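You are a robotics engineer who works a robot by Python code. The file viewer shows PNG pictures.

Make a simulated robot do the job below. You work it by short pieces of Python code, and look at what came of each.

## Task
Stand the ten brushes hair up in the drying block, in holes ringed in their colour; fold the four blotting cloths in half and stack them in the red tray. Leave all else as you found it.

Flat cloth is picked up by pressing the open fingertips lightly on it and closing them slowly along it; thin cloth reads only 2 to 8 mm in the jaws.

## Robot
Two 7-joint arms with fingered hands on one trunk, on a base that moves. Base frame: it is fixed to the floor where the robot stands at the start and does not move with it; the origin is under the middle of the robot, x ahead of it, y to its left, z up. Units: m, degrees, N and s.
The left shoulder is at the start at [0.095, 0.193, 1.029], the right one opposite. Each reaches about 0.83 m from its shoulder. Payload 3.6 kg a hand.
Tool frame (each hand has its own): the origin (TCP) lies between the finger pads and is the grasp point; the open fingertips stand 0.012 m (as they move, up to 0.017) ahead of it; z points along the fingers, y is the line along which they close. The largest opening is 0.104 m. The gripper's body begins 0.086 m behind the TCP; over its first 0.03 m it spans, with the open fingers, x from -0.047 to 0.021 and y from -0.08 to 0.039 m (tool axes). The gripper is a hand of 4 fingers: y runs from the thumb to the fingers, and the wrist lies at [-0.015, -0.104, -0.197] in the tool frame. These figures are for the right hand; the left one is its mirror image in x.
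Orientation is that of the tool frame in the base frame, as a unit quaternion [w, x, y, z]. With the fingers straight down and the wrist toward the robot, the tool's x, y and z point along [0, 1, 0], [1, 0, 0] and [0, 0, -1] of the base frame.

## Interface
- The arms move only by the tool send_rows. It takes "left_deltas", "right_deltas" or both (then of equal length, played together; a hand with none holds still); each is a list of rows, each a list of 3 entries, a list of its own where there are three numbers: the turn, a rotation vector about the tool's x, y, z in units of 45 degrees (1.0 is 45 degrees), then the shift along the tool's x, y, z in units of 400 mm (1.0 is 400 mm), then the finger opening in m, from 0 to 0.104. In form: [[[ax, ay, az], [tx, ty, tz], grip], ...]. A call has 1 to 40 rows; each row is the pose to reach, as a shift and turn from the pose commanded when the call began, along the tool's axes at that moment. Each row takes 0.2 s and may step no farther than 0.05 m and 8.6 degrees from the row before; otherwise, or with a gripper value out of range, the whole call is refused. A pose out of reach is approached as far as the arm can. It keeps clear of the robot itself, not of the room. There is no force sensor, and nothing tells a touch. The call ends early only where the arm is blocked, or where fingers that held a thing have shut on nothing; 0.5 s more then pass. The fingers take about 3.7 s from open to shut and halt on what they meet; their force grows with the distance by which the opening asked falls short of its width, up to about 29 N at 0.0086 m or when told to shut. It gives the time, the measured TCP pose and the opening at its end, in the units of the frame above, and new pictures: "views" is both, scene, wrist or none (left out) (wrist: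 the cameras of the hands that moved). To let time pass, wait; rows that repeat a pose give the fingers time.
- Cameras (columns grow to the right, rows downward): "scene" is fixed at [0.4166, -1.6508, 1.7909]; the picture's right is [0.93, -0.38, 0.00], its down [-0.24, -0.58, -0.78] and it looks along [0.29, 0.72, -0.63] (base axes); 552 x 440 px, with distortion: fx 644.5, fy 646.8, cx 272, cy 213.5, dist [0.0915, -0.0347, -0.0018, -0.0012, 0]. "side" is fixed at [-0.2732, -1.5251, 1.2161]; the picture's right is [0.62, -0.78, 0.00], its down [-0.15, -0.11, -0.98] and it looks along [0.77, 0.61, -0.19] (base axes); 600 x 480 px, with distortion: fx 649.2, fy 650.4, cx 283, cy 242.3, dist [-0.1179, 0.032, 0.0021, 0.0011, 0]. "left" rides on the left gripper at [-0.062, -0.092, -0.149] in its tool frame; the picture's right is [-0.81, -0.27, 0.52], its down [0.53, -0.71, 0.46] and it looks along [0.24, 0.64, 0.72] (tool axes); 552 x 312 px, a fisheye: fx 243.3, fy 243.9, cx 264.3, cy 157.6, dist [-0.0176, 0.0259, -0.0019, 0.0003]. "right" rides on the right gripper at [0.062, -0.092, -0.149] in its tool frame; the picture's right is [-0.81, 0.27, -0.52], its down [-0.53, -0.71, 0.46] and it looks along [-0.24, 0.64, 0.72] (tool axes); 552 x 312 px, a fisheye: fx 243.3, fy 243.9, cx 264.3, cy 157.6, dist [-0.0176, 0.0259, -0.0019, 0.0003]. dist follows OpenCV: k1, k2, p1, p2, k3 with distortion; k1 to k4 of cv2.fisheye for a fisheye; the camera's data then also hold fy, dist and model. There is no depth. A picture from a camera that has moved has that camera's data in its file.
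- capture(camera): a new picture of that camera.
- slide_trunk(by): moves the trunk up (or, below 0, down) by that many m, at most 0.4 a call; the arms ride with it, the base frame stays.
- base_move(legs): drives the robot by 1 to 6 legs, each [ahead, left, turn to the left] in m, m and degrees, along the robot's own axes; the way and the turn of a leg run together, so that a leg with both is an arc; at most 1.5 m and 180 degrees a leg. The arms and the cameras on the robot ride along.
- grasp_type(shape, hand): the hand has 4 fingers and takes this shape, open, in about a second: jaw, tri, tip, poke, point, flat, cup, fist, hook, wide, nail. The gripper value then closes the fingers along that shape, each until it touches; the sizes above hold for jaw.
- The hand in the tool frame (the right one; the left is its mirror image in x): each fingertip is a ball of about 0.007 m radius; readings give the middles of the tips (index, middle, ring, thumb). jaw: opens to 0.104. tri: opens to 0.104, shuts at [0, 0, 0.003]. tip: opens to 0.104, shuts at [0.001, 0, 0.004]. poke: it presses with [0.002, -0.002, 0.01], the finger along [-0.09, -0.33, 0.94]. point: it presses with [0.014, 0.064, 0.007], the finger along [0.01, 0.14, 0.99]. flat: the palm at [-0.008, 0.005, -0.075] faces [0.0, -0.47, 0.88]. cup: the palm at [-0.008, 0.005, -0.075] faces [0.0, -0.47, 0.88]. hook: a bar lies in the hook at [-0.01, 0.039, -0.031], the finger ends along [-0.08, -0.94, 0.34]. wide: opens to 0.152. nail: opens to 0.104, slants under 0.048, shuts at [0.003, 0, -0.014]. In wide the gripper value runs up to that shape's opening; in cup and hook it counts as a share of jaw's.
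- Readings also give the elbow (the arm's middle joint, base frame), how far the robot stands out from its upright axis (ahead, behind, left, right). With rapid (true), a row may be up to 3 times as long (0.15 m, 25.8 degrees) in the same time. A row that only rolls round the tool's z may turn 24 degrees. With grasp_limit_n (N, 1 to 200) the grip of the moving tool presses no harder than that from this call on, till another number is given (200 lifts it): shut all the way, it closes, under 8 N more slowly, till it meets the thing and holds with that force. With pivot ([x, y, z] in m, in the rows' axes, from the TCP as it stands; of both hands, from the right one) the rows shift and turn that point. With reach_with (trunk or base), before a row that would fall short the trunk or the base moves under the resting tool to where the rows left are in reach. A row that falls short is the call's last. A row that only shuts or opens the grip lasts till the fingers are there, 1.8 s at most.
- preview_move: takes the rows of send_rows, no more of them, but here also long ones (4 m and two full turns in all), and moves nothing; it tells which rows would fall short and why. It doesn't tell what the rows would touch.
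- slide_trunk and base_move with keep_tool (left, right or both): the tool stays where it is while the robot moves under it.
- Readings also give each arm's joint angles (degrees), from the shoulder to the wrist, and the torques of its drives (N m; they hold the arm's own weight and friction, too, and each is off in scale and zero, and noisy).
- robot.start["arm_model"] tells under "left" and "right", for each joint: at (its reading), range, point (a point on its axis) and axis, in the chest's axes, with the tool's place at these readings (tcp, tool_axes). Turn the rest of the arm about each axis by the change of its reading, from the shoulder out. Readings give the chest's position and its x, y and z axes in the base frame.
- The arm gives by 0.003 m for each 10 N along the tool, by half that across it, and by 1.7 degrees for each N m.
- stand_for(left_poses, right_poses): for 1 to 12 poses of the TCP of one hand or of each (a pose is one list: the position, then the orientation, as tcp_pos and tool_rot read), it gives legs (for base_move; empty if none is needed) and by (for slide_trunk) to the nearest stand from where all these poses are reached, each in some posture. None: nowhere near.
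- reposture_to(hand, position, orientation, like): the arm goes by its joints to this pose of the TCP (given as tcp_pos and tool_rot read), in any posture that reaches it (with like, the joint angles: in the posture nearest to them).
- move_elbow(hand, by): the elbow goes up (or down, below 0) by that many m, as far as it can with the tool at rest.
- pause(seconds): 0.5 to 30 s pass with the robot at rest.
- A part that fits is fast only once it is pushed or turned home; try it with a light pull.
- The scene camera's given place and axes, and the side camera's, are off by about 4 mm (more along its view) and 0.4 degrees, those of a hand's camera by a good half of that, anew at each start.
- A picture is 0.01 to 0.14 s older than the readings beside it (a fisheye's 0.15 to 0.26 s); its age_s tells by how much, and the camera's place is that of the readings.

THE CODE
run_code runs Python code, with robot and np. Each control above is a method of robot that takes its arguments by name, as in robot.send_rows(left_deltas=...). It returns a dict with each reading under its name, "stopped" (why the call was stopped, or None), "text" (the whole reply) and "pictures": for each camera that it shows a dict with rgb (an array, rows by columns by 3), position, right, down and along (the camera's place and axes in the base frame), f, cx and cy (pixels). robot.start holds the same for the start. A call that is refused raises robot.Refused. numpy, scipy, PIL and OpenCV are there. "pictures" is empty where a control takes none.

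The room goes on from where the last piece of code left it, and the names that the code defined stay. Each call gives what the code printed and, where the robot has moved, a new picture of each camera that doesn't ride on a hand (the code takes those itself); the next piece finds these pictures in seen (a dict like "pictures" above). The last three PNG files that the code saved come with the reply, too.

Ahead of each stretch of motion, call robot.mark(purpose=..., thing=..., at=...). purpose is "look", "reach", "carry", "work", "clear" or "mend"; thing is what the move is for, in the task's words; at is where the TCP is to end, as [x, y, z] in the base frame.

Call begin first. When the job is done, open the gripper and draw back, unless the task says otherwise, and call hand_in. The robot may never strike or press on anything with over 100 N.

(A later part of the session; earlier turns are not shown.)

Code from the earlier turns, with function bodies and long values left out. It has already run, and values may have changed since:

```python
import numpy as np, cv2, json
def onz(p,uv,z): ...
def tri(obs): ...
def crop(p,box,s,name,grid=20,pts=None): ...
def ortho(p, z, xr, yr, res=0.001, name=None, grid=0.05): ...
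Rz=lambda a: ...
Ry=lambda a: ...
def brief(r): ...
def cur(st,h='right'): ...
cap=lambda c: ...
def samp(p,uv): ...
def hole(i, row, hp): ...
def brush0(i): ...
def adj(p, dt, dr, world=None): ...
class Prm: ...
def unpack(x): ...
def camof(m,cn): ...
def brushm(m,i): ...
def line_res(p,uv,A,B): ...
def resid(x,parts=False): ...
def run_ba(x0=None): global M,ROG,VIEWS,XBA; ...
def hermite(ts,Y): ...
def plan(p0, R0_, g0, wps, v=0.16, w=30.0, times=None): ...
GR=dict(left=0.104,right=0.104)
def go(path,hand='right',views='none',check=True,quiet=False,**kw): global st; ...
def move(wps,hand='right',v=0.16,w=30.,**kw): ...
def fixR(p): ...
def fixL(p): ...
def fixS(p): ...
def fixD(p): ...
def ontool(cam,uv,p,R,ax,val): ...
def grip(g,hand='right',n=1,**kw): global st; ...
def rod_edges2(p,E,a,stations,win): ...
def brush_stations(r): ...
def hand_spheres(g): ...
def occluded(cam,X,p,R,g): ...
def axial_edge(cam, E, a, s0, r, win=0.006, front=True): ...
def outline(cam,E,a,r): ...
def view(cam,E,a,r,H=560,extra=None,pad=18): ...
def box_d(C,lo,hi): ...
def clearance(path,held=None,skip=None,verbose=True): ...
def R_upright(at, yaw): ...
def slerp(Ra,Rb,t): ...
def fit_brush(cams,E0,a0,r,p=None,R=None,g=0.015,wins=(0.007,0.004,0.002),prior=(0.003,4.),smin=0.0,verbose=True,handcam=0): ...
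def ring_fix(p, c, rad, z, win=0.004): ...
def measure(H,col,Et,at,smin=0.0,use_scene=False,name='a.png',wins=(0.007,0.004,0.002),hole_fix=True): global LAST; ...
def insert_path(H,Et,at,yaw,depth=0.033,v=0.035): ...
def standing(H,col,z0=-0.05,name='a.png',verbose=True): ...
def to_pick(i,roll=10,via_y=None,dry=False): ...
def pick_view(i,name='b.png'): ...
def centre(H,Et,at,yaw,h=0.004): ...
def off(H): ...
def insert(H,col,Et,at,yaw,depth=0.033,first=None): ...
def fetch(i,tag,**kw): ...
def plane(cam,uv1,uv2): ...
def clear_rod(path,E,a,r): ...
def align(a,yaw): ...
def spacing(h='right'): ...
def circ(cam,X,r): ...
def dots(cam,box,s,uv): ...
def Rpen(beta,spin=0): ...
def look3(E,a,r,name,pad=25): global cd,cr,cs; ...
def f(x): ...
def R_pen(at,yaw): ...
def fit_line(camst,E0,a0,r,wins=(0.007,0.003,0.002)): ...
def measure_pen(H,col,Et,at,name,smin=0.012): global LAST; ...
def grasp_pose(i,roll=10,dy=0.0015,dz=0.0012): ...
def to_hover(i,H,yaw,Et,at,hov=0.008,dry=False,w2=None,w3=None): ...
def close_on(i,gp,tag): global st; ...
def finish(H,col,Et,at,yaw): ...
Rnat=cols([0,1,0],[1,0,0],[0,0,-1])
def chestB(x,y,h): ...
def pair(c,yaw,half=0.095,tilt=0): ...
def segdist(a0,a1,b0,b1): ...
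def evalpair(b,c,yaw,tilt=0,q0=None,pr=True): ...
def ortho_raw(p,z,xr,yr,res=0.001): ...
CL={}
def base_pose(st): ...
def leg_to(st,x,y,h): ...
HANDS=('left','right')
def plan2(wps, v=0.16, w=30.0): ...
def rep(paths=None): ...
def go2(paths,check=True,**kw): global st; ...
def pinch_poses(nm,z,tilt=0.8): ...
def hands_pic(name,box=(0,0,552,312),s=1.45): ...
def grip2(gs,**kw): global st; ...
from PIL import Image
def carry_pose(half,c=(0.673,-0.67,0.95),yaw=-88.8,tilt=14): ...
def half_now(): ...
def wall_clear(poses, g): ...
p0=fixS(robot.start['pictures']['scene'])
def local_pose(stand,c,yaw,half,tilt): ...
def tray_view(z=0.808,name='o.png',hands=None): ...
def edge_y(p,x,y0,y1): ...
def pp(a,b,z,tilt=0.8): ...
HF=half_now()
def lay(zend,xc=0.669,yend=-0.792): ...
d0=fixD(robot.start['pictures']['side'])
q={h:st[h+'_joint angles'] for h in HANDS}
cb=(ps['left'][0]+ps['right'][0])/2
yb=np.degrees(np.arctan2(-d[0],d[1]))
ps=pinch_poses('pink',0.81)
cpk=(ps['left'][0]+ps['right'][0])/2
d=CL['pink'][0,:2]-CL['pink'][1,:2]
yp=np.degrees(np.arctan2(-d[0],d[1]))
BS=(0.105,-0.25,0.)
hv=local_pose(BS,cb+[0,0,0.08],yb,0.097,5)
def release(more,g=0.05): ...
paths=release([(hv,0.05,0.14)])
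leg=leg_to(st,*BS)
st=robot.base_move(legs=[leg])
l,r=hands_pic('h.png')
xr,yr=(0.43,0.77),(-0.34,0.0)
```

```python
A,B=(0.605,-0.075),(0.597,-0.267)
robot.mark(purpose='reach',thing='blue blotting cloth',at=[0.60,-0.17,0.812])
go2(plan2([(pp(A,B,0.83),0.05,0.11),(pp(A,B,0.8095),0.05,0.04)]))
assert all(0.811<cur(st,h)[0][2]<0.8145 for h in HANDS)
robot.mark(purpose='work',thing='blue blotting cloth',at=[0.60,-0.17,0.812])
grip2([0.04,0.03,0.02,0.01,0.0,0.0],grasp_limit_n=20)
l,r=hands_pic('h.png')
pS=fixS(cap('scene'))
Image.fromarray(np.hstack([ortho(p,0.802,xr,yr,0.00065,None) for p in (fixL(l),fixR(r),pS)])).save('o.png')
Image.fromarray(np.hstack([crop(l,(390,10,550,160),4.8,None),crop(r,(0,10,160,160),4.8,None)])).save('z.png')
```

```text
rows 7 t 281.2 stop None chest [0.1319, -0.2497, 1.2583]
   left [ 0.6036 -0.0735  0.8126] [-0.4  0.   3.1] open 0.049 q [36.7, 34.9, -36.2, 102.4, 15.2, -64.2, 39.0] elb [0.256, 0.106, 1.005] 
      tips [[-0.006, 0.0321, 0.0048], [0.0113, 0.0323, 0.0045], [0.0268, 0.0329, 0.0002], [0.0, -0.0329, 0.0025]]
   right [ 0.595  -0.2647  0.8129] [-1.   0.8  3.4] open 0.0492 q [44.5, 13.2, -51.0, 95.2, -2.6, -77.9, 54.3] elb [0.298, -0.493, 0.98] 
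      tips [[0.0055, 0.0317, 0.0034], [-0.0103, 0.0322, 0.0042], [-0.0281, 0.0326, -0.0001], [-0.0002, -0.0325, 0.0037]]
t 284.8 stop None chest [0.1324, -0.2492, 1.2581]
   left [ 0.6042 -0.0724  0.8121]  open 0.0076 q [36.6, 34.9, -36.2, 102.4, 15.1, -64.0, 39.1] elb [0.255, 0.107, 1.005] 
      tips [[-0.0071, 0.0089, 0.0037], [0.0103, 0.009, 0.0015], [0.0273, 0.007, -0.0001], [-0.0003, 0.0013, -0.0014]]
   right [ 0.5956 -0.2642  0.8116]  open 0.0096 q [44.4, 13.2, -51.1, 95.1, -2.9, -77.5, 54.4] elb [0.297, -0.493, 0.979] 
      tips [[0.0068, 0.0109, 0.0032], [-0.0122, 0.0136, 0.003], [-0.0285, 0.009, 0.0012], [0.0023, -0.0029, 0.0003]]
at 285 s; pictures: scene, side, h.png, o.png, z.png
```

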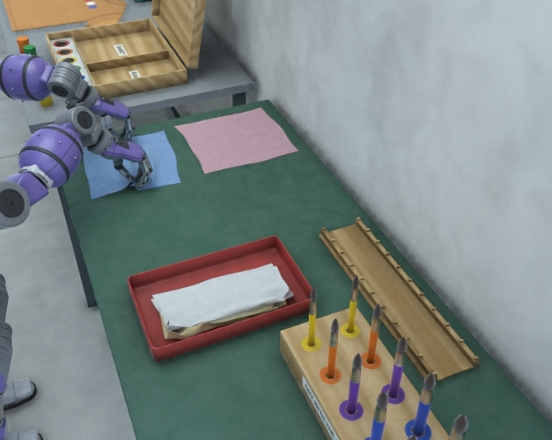

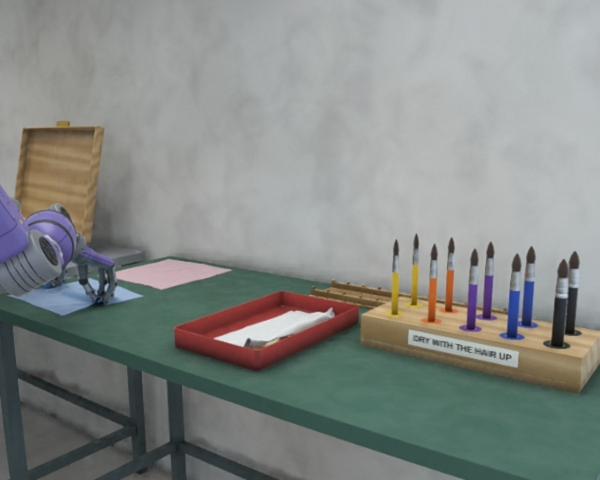

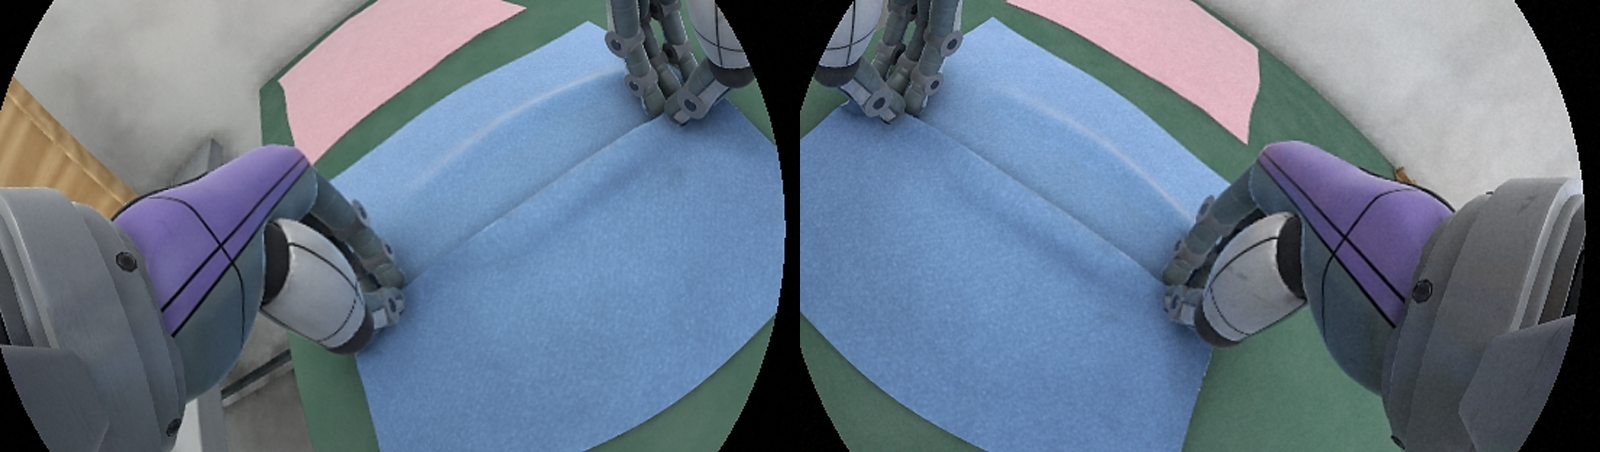

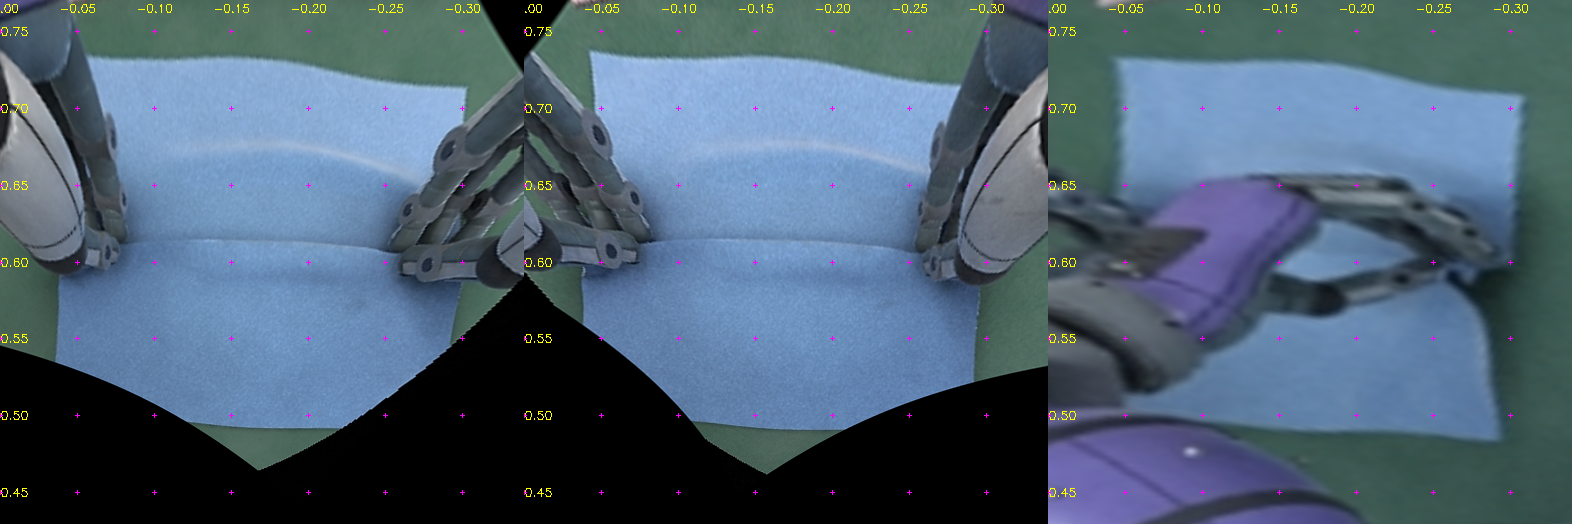

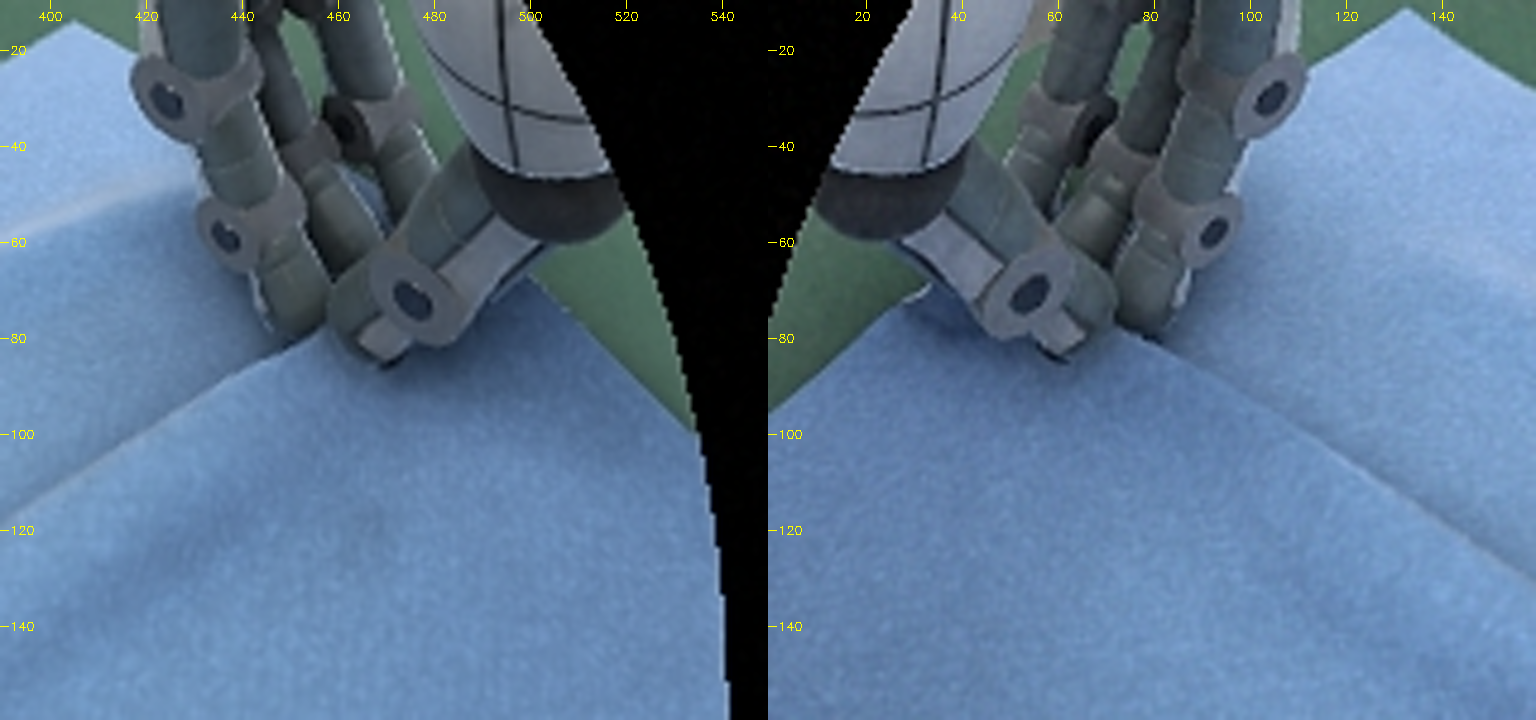

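```python
def lift_cloth(name,z=0.948):
    global HF
    now={h:cur(st,h) for h in HANDS}; C=(now['left'][0]+now['right'][0])/2; HF=half_now()
    d=now['left'][0]-now['right'][0]; yw=np.degrees(np.arctan2(-d[0],d[1]))
    cp=carry_pose(HF,c=(0.672,-0.672,z),tilt=16); cc=(cp['left'][0]+cp['right'][0])/2
    d=cp['left'][0]-cp['right'][0]; y2=np.degrees(np.arctan2(-d[0],d[1])); print(C,cc,yw,y2)
    robot.mark(purpose='work',thing=name+' blotting cloth',at=[float(v) for v in cc])
    m=C+0.2*(cc-C); m[2]=C[2]+0.085; m2=C+0.6*(cc-C); m2[2]=z-0.015
    return plan2([(pair(C+[0,0,0.03],yw,half=HF,tilt=2),0.0,0.045),(pair(m,yw+0.2*(y2-yw),half=HF,tilt=7),0.0,0.075),(pair(m2,yw+0.6*(y2-yw),half=HF,tilt=13),0.0,0.09),(cp,0.0,0.09)],w=24)
paths=lift_cloth('blue')
print([round(np.linalg.norm(a[0]-b[0]),3) for a,b in zip(paths['left'],paths['right'])])
try: go2(paths)
except RuntimeError as e: print(e)
l,r=hands_pic('h.png')
pS=fixS(cap('scene')); pD=fixD(cap('side'))
Image.fromarray(np.hstack([crop(pS,(40,50,220,210),4.4,None),crop(pD,(0,180,180,340),4.4,None)])).save('z.png')
```

```text
[ 0.5999 -0.1683  0.8118] [ 0.6103 -0.1618  0.948 ] -2.5673299504876557 -37.17241732201687
[np.float64(0.192), np.float64(0.192), np.float64(0.192), np.float64(0.192), np.float64(0.192), np.float64(0.192), np.float64(0.192), np.float64(0.192), np.float64(0.192), np.float64(0.192), np.float64(0.192), np.float64(0.192), np.float64(0.192), np.float64(0.192), np.float64(0.192)]
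rows 15 t 288.5 stop stopped in row 15 (left hand): the held thing left the tool; the commanded pose is now the measured one chest [0.1332, -0.2499, 1.2577]
   left [ 0.6658 -0.0851  0.9439] [-2.5  0.2 -4.1] open 0.0 q [52.7, 46.6, -37.5, 100.4, 58.2, -47.3, -2.6] elb [0.299, 0.156, 1.074] 
      tips [[-0.0045, 0.0033, 0.004], [0.0113, 0.0018, 0.0031], [0.0279, 0.0034, 0.0011], [0.0013, -0.0043, 0.0021]]
   right [ 0.5538 -0.2416  0.9449] [ 1.5 -3.3 -3.1] open 0.0032 q [43.9, -5.7, -54.1, 104.4, -40.5, -115.2, 67.4] elb [0.294, -0.389, 0.978] 
      tips [[0.0079, 0.0097, 0.0047], [-0.0114, 0.0101, 0.003], [-0.0267, 0.0042, 0.0008], [0.0009, 0.0022, -0.0015]]
stopped in row 15 (left hand): the held thing left the tool; the commanded pose is now the measured one
at 289 s; pictures: scene, side, h.png, z.png
```

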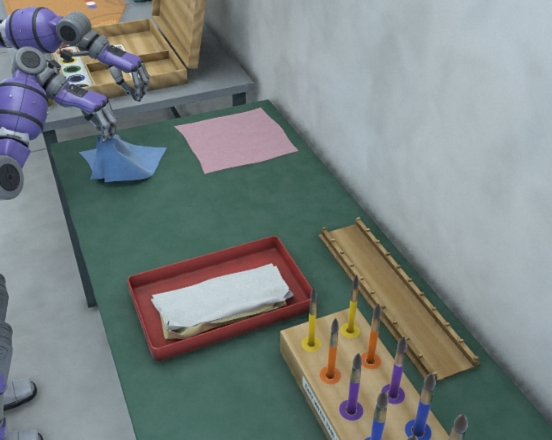

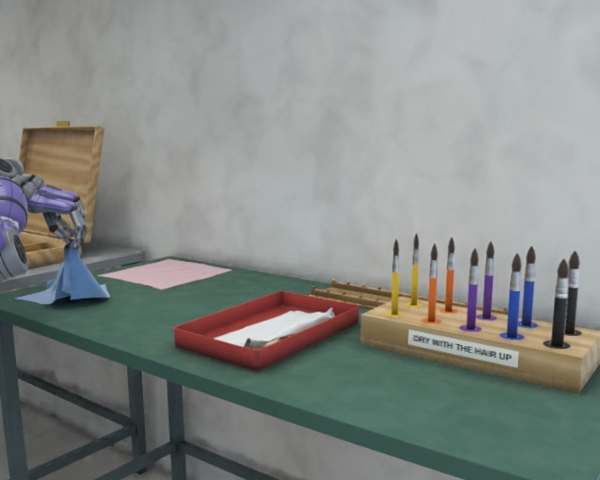

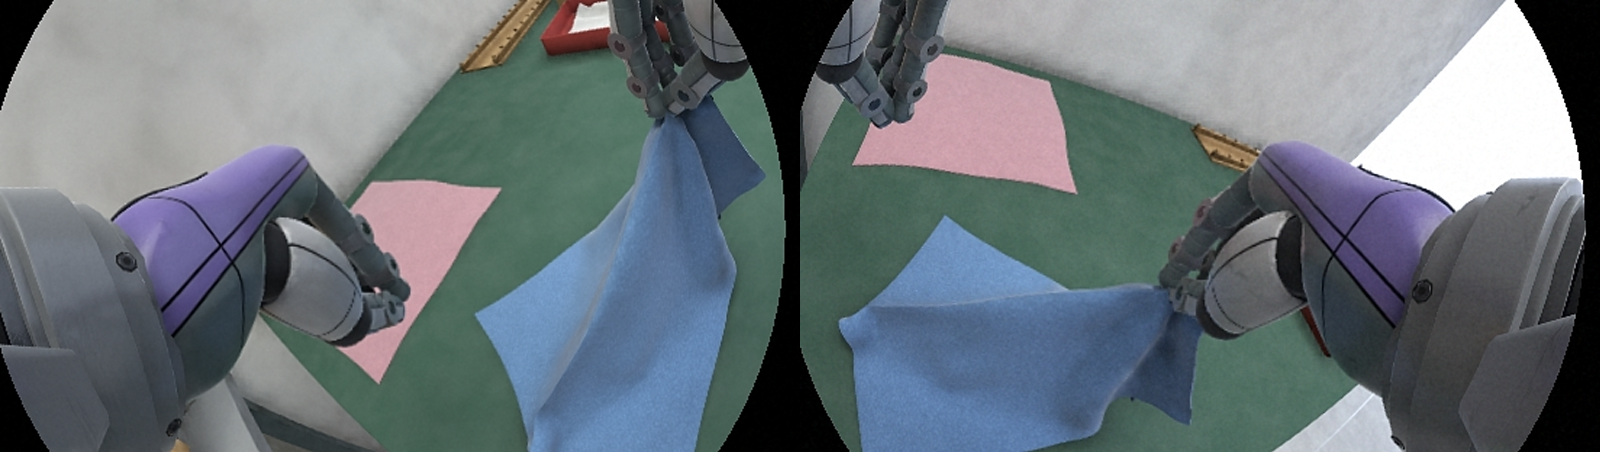

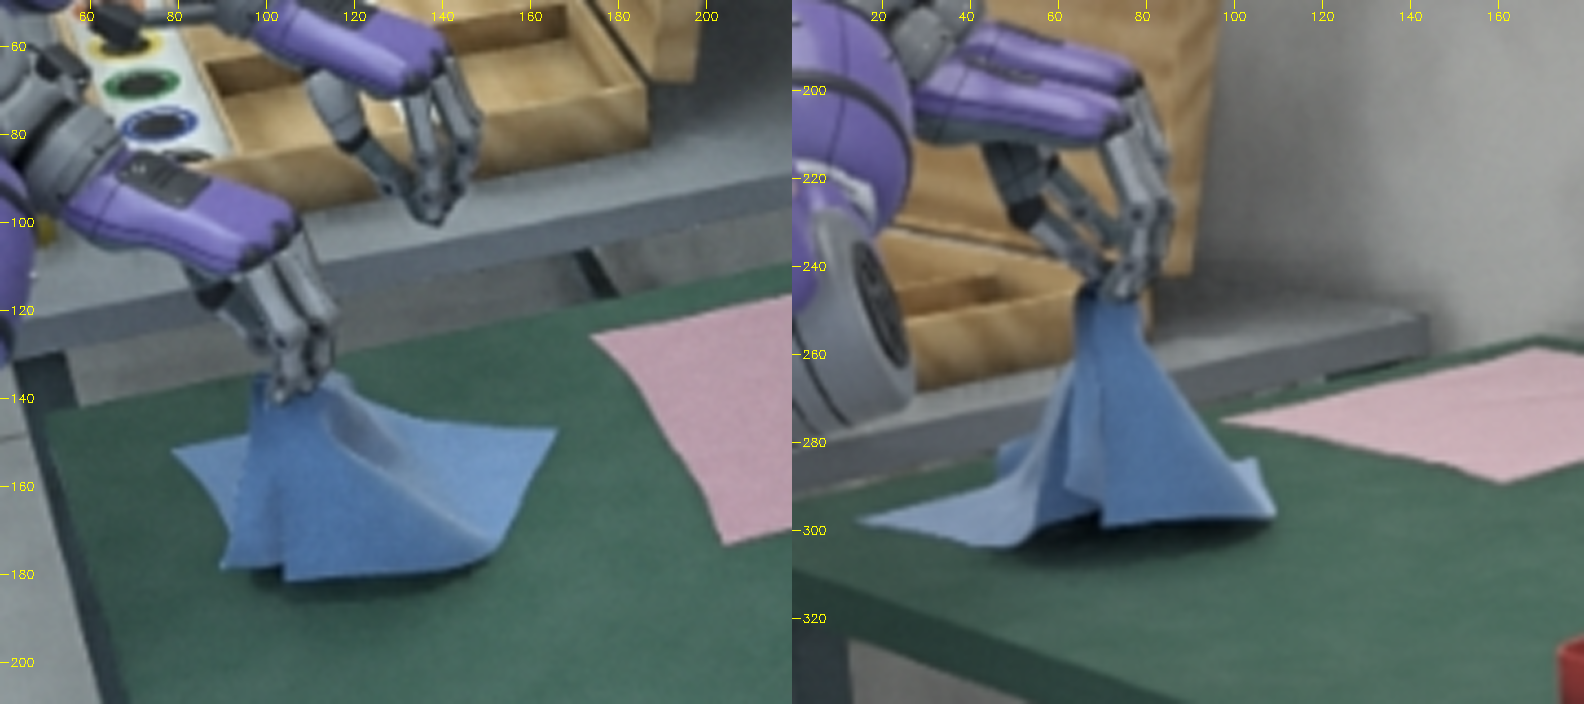

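```python
L_,R_=fixL(l),fixR(r)
Image.fromarray(np.hstack([crop(L_,(300,60,552,312),3.1,None),crop(R_,(0,100,300,312),2.7,None)[:,:][np.r_[0:572,[571]*209]]])).save('z.png')
xr,yr=(0.43,0.77),(-0.34,0.0)
Image.fromarray(np.hstack([ortho(p,0.802,xr,yr,0.00065,None) for p in (L_,R_,pS)])).save('o.png')
print(onz(pS,[(79,152),(166,147)],0.802), onz(R_,(145/1.45,216/1.45),0.802), onz(L_,(475/1.45,314/1.45),0.802))
print(tri([(R_,(39/1.45,321/1.45)),(pS,(116,134.5))]))
print(tri([(pS,(104.5,181.5)),(pD,(70.5,299))]),tri([(pS,(90,178.5)),(L_,(765/1.45,177/1.45)),(R_,(390/1.45,423/1.45))]))
```

```text
[[ 0.4911 -0.0719  0.802 ]
 [ 0.7166 -0.1339  0.802 ]] [[ 0.7194 -0.1385  0.802 ]] [[ 0.7174 -0.1383  0.802 ]]
(array([ 0.5976, -0.0599,  0.8265]), [array([ 0., -0.]), array([-0.,  0.])])
(array([ 0.5262, -0.2683,  0.8259]), [array([0.1, 0.1]), array([-0.2, -0.1])]) (array([ 0.4948, -0.2885,  0.8577]), [array([ 1. , -0.1]), array([ 1.1, -1.1]), array([-0.7,  1.5])])
at 289 s; pictures: z.png, o.png
```

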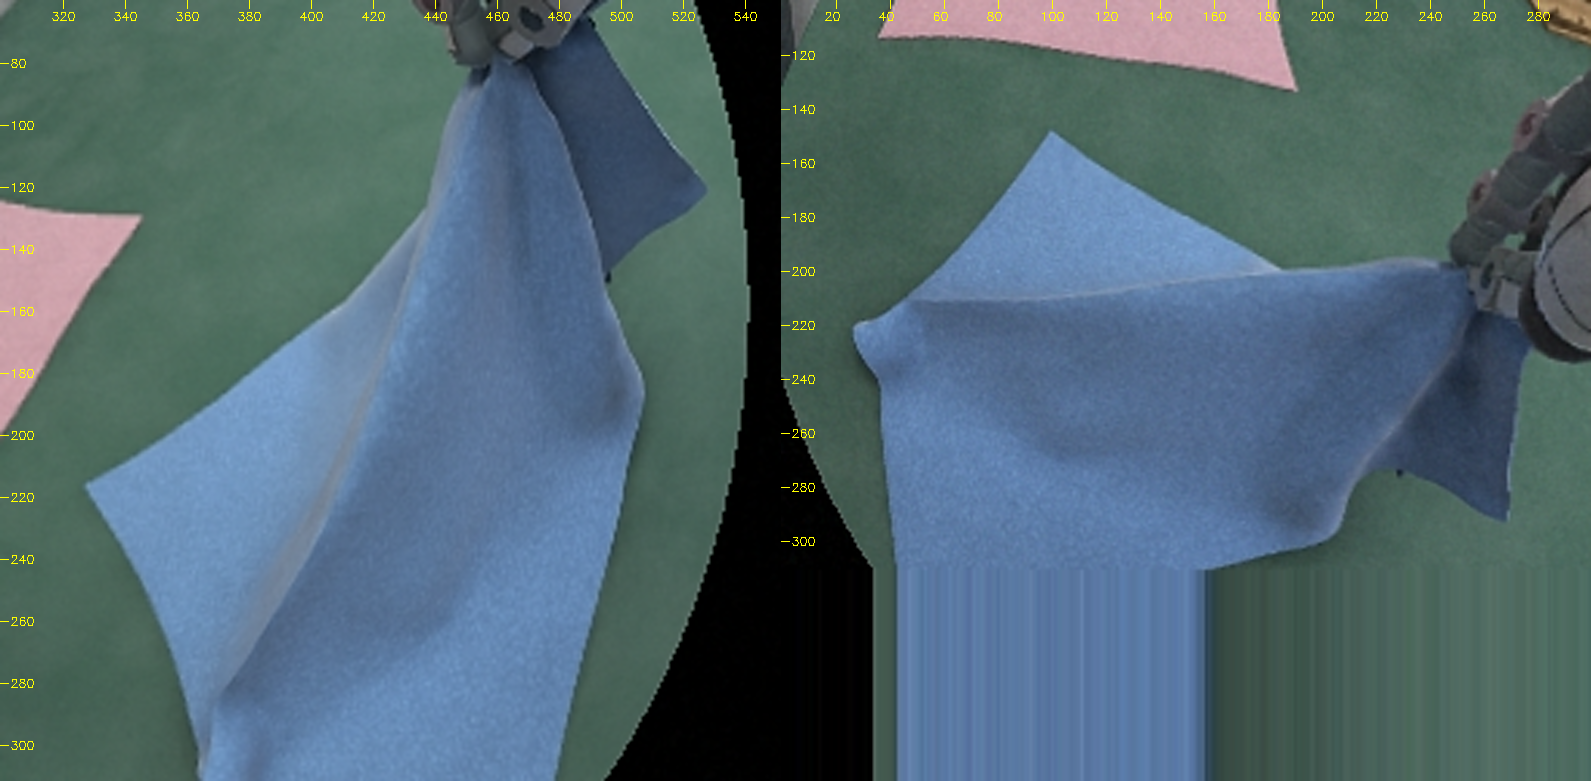

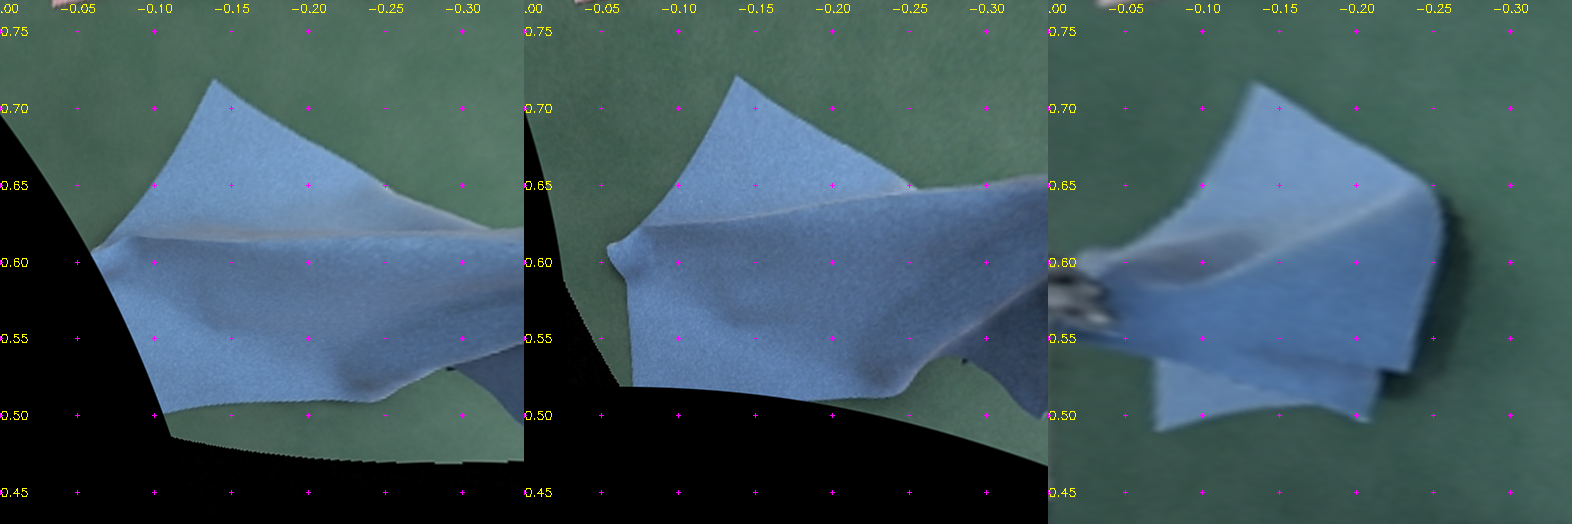

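```python
robot.mark(purpose='mend',thing='blue blotting cloth',at=[0.60,-0.112,0.865])
ps=dict(left=(np.array([0.602,-0.110,0.868]),Rz(-8)@Ry(-1)@Rnat),right=(np.array([0.577,-0.285,0.893]),Rz(-8)@Ry(-5)@Rnat))
P=plan2([(ps,0.0,0.08)],w=22)
P['left']=[(p,R,0.036) for p,R,g in P['left']]
go2(P)
l,r=hands_pic('h.png'); L_,R_=fixL(l),fixR(r)
pS=fixS(cap('scene')); pD=fixD(cap('side'))
Image.fromarray(np.hstack([ortho(p,0.802,xr,yr,0.00065,None) for p in (L_,R_,pS)])).save('o.png')
Image.fromarray(np.hstack([crop(L_,(240,60,500,312),3,None),crop(R_,(0,60,260,312),3,None)])).save('z.png')
```

```text
rows 9 t 291.2 stop None chest [0.1332, -0.2496, 1.2574]
   left [ 0.6014 -0.1102  0.8685] [-0.6 -0.2  0.5] open 0.0332 q [43.2, 35.2, -39.1, 110.1, 20.6, -73.2, 37.7] elb [0.282, 0.107, 1.017] 
      tips [[-0.0065, 0.0243, 0.0043], [0.0113, 0.025, 0.0035], [0.0283, 0.025, 0.0001], [0.0003, -0.0263, 0.0027]]
   right [ 0.5774 -0.285   0.8935] [0.4 0.  0.5] open 0.0032 q [41.6, 12.7, -45.1, 112.3, -8.9, -93.3, 51.8] elb [0.286, -0.492, 0.972] 
      tips [[0.0079, 0.0097, 0.0047], [-0.0114, 0.0101, 0.003], [-0.0267, 0.0042, 0.0008], [0.0009, 0.0022, -0.0015]]
at 291 s; pictures: scene, side, h.png, o.png, z.png
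```

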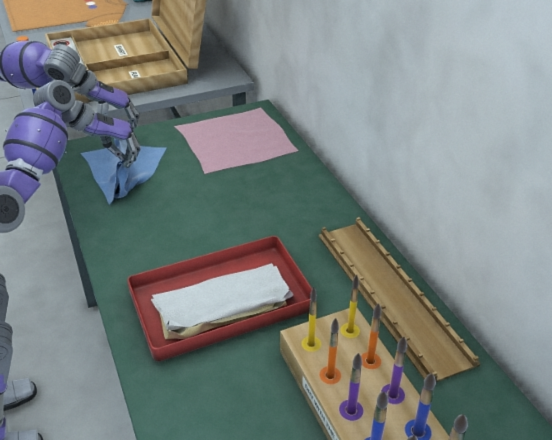

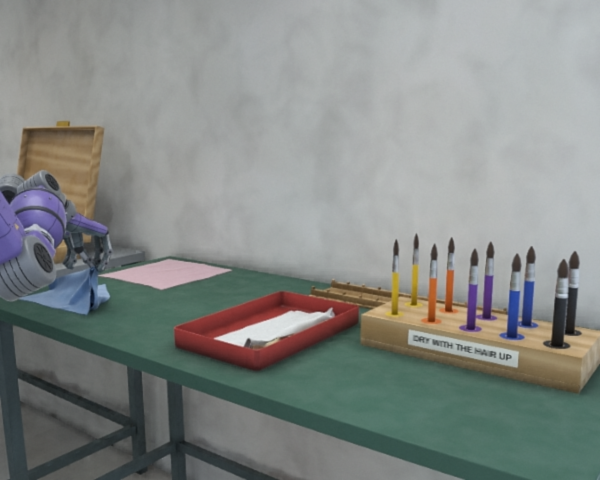

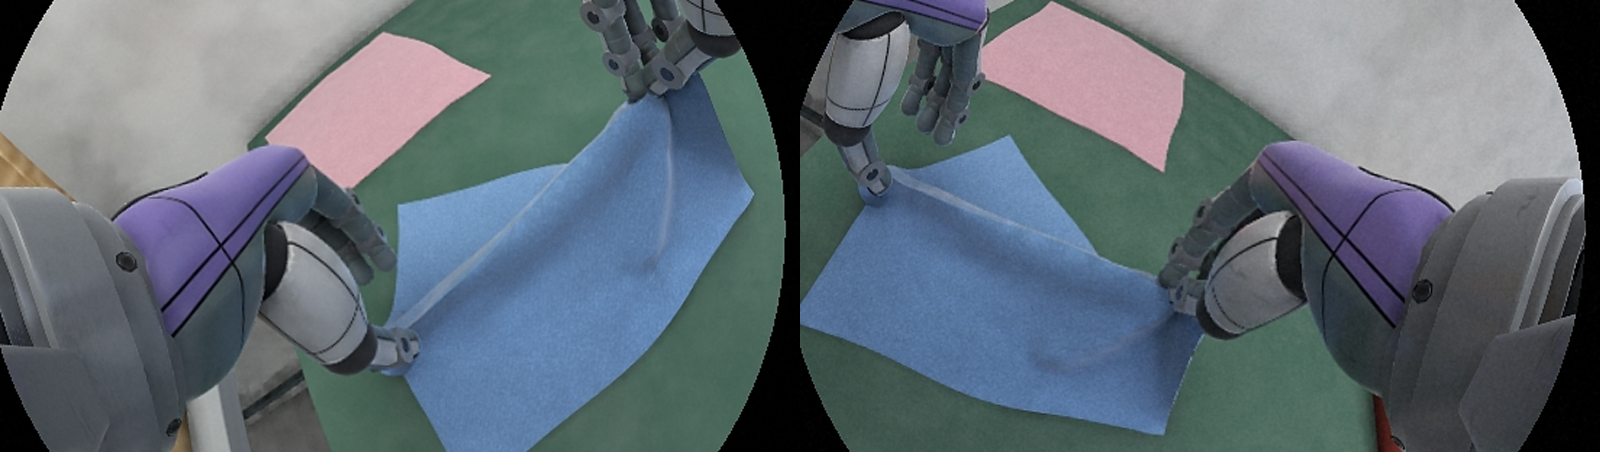

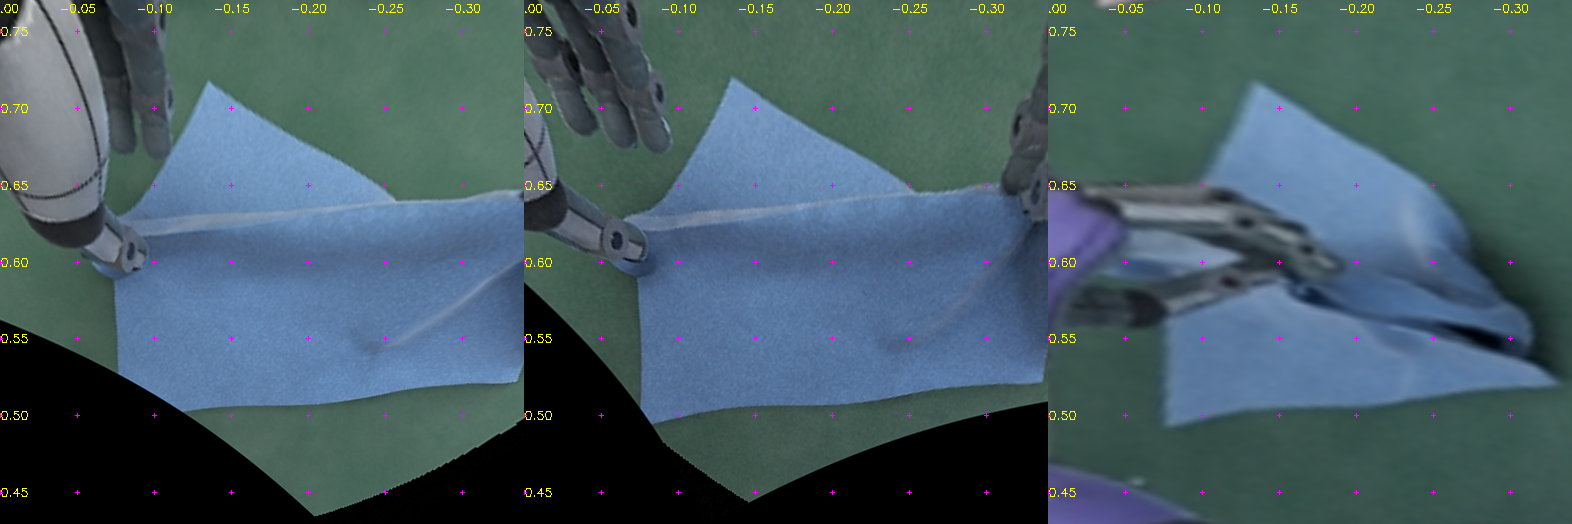

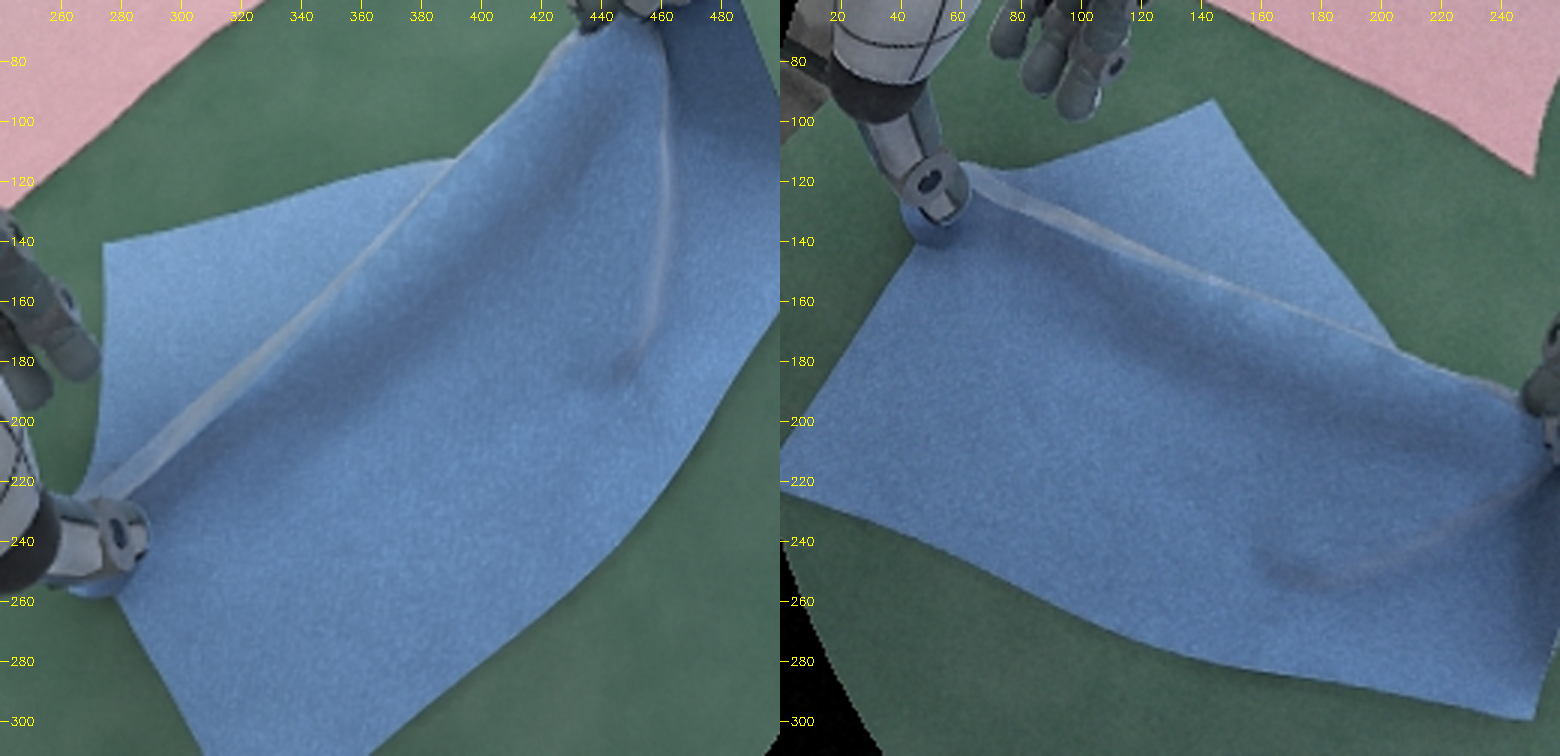

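```python
Pr=cur(st,'right')[0]+[0.003,0,-0.006]
for zz in (0.82,0.826,0.832):
    E1=onz(R_,(62,116),zz)[0]; E2=onz(L_,(272,225),zz)[0]
    t=(-0.113-E1[1])/(Pr[1]-E1[1]); print(zz,E1,E2,E1+t*(Pr-E1))
print(L_['position'],R_['position'])
print(tri([(R_,(62,116)),(L_,(268,226))]))
```

```text
0.82 [ 0.6155 -0.0801  0.82  ] [ 0.6132 -0.0904  0.82  ] [ 0.6099 -0.113   0.8308]
0.826 [ 0.6118 -0.0837  0.826 ] [ 0.6098 -0.0925  0.826 ] [ 0.6072 -0.113   0.835 ]
0.832 [ 0.6081 -0.0873  0.832 ] [ 0.6064 -0.0946  0.832 ] [ 0.6045 -0.113   0.8392]
[ 0.5023 -0.1587  1.0152] [ 0.4832 -0.209   1.0343]
(array([ 0.599 , -0.0963,  0.847 ]), [array([ 0.1, -0.2]), array([0.1, 0.2])])
at 291 s; pictures: none, as the robot has not moved
```

```python
robot.mark(purpose='mend',thing='blue blotting cloth',at=[0.604,-0.109,0.817])
ps=dict(left=(np.array([0.604,-0.108,0.817]),Rz(-8)@Ry(-1)@Rnat),right=(np.array([0.578,-0.284,0.885]),cur(st,'right')[1]))
P=plan2([(ps,0.0,0.07)])
P['left']=[(p,R,0.04) for p,R,g in P['left']]
go2(P)
l0,r0=hands_pic('h0.png')
st=robot.send_rows(left_deltas=[[[0,0,0],[0,0,0],g] for g in (0.028,0.016,0.0,0.0)],views='none',grasp_limit_n=20); GR['left']=0.0; rep()
l,r=hands_pic('h.png')
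Image.fromarray(np.hstack([crop(r0,(0,60,180,240),4.3,None),crop(r,(0,60,180,240),4.3,None)])).save('z.png')
```

```text
rows 6 t 292.9 stop None chest [0.1332, -0.2495, 1.2574]
   left [ 0.6047 -0.1081  0.8165] [ 0.7 -0.1 -0.5] open 0.0372 q [39.9, 33.3, -40.6, 102.7, 16.1, -64.4, 37.2] elb [0.27, 0.098, 1.004] 
      tips [[-0.0059, 0.0277, 0.0034], [0.0116, 0.0276, 0.004], [0.0279, 0.0275, 0.0003], [-0.0005, -0.0282, 0.0033]]
   right [ 0.5772 -0.2838  0.8849] [-0.8  0.2 -0.1] open 0.0032 q [41.0, 12.7, -45.4, 111.2, -9.5, -91.9, 52.3] elb [0.283, -0.491, 0.971] 
      tips [[0.0079, 0.0097, 0.0047], [-0.0114, 0.0101, 0.003], [-0.0267, 0.0042, 0.0008], [0.0009, 0.0022, -0.0015]]
t 294.8 stop None chest [0.1332, -0.2495, 1.2574]
   left [ 0.6047 -0.1078  0.8167]  open 0.0104 q [39.9, 33.4, -40.6, 102.7, 16.1, -64.4, 37.2] elb [0.27, 0.098, 1.005] 
      tips [[-0.0064, 0.0109, 0.0034], [0.0099, 0.0098, 0.0022], [0.0277, 0.0089, 0.0], [-0.0019, -0.0035, 0.0002]]
   right [ 0.5773 -0.2839  0.885 ]  open 0.0032 q [41.0, 12.7, -45.4, 111.2, -9.5, -91.9, 52.3] elb [0.283, -0.491, 0.971] 
      tips [[0.0079, 0.0097, 0.0047], [-0.0114, 0.0101, 0.003], [-0.0267, 0.0042, 0.0008], [0.0009, 0.0022, -0.0015]]
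at 295 s; pictures: scene, side, h0.png, h.png, z.png
```

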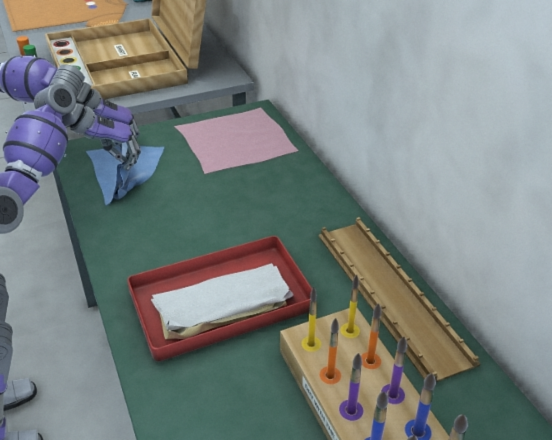

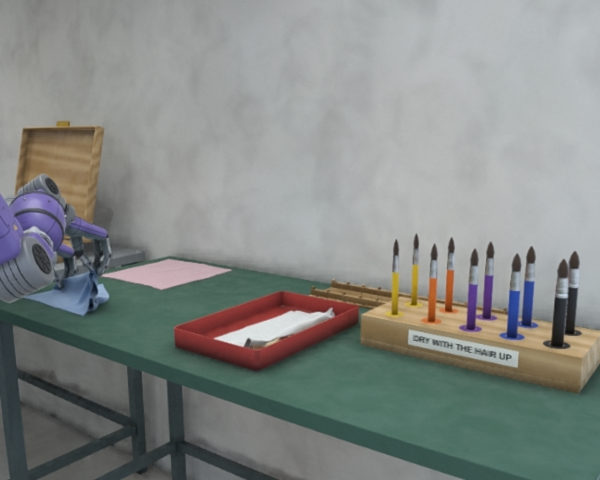

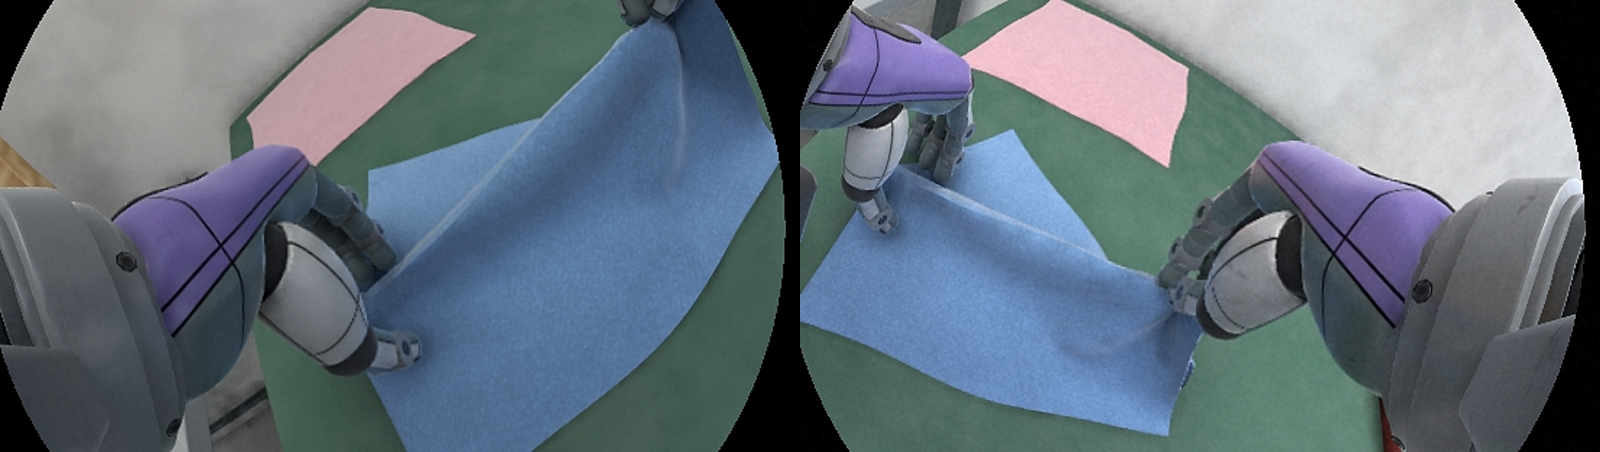

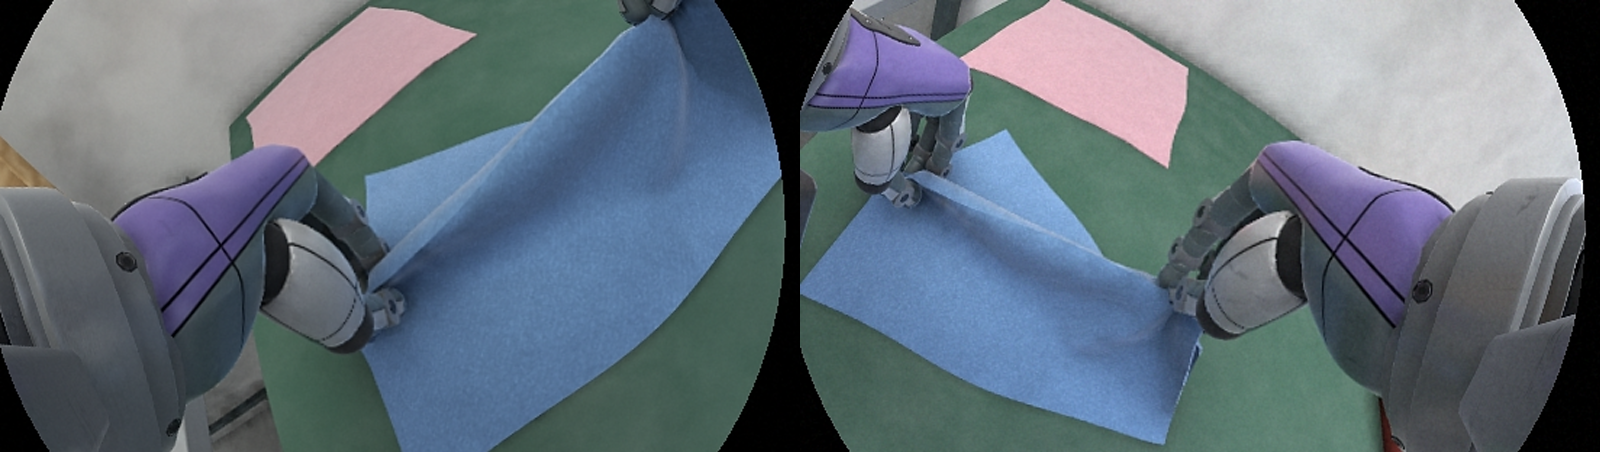

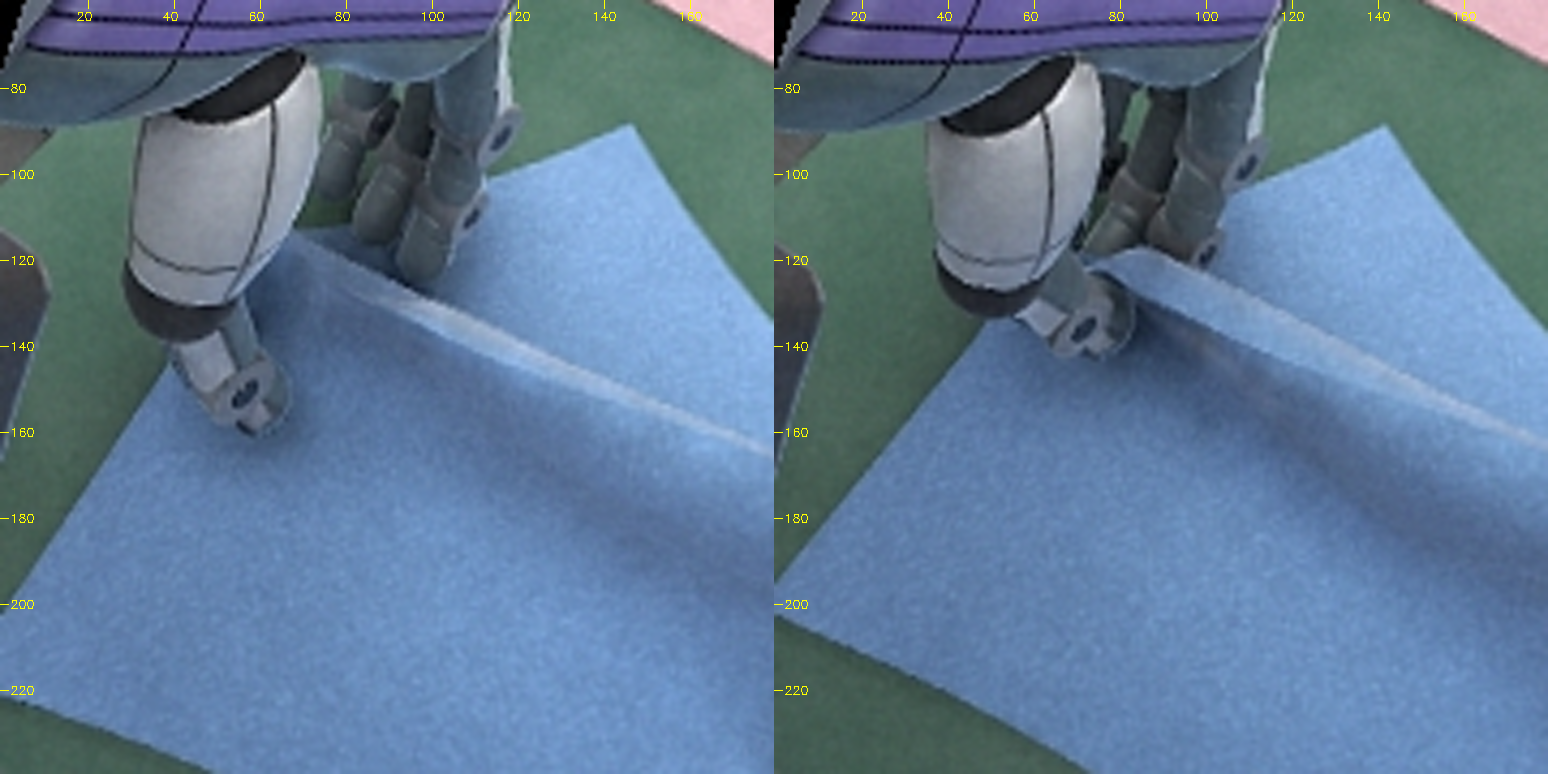

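```python
HF=0.092
cp=carry_pose(HF,c=(0.672,-0.672,0.945),tilt=16); cc=(cp['left'][0]+cp['right'][0])/2
robot.mark(purpose='work',thing='blue blotting cloth',at=[float(v) for v in cc])
w1=dict(left=(np.array([0.605,-0.106,0.862]),Rz(-9)@Ry(-4)@Rnat),right=(np.array([0.577,-0.284,0.895]),Rz(-9)@Ry(-6)@Rnat))
w2=pair((0.597,-0.185,0.922),-17,half=HF,tilt=11)
paths=plan2([(w1,0.0,0.06),(w2,0.0,0.08),(cp,0.0,0.09)],w=24)
print([round(float(np.linalg.norm(a[0]-b[0])),3) for a,b in zip(paths['left'],paths['right'])])
try: go2(paths)
except RuntimeError as e: print(e)
l,r=hands_pic('h.png')
pS=fixS(cap('scene')); pD=fixD(cap('side'))
Image.fromarray(np.hstack([crop(pS,(40,50,220,210),4.4,None),crop(pD,(0,180,180,340),4.4,None)])).save('z.png')
```

```text
[0.19, 0.188, 0.186, 0.184, 0.183, 0.182, 0.183, 0.184, 0.184, 0.183, 0.182, 0.183, 0.183, 0.184]
rows 14 t 298.1 stop None chest [0.1332, -0.2497, 1.2577]
   left [ 0.6672 -0.0887  0.9451] [0.5 0.2 0.1] open 0.0052 q [54.3, 47.4, -39.8, 99.7, 60.4, -45.4, -4.0] elb [0.302, 0.159, 1.079] 
      tips [[-0.005, 0.0108, 0.0038], [0.0106, 0.0076, 0.0032], [0.028, 0.0054, 0.0002], [-0.0006, -0.003, 0.0012]]
   right [ 0.555  -0.2357  0.9445] [-0.5 -0.2 -0.5] open 0.0032 q [43.9, -7.4, -54.0, 102.3, -42.1, -115.2, 68.0] elb [0.294, -0.38, 0.979] 
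      tips [[0.0079, 0.0097, 0.0047], [-0.0114, 0.0101, 0.003], [-0.0267, 0.0042, 0.0008], [0.0009, 0.0022, -0.0015]]
at 298 s; pictures: scene, side, h.png, z.png
```

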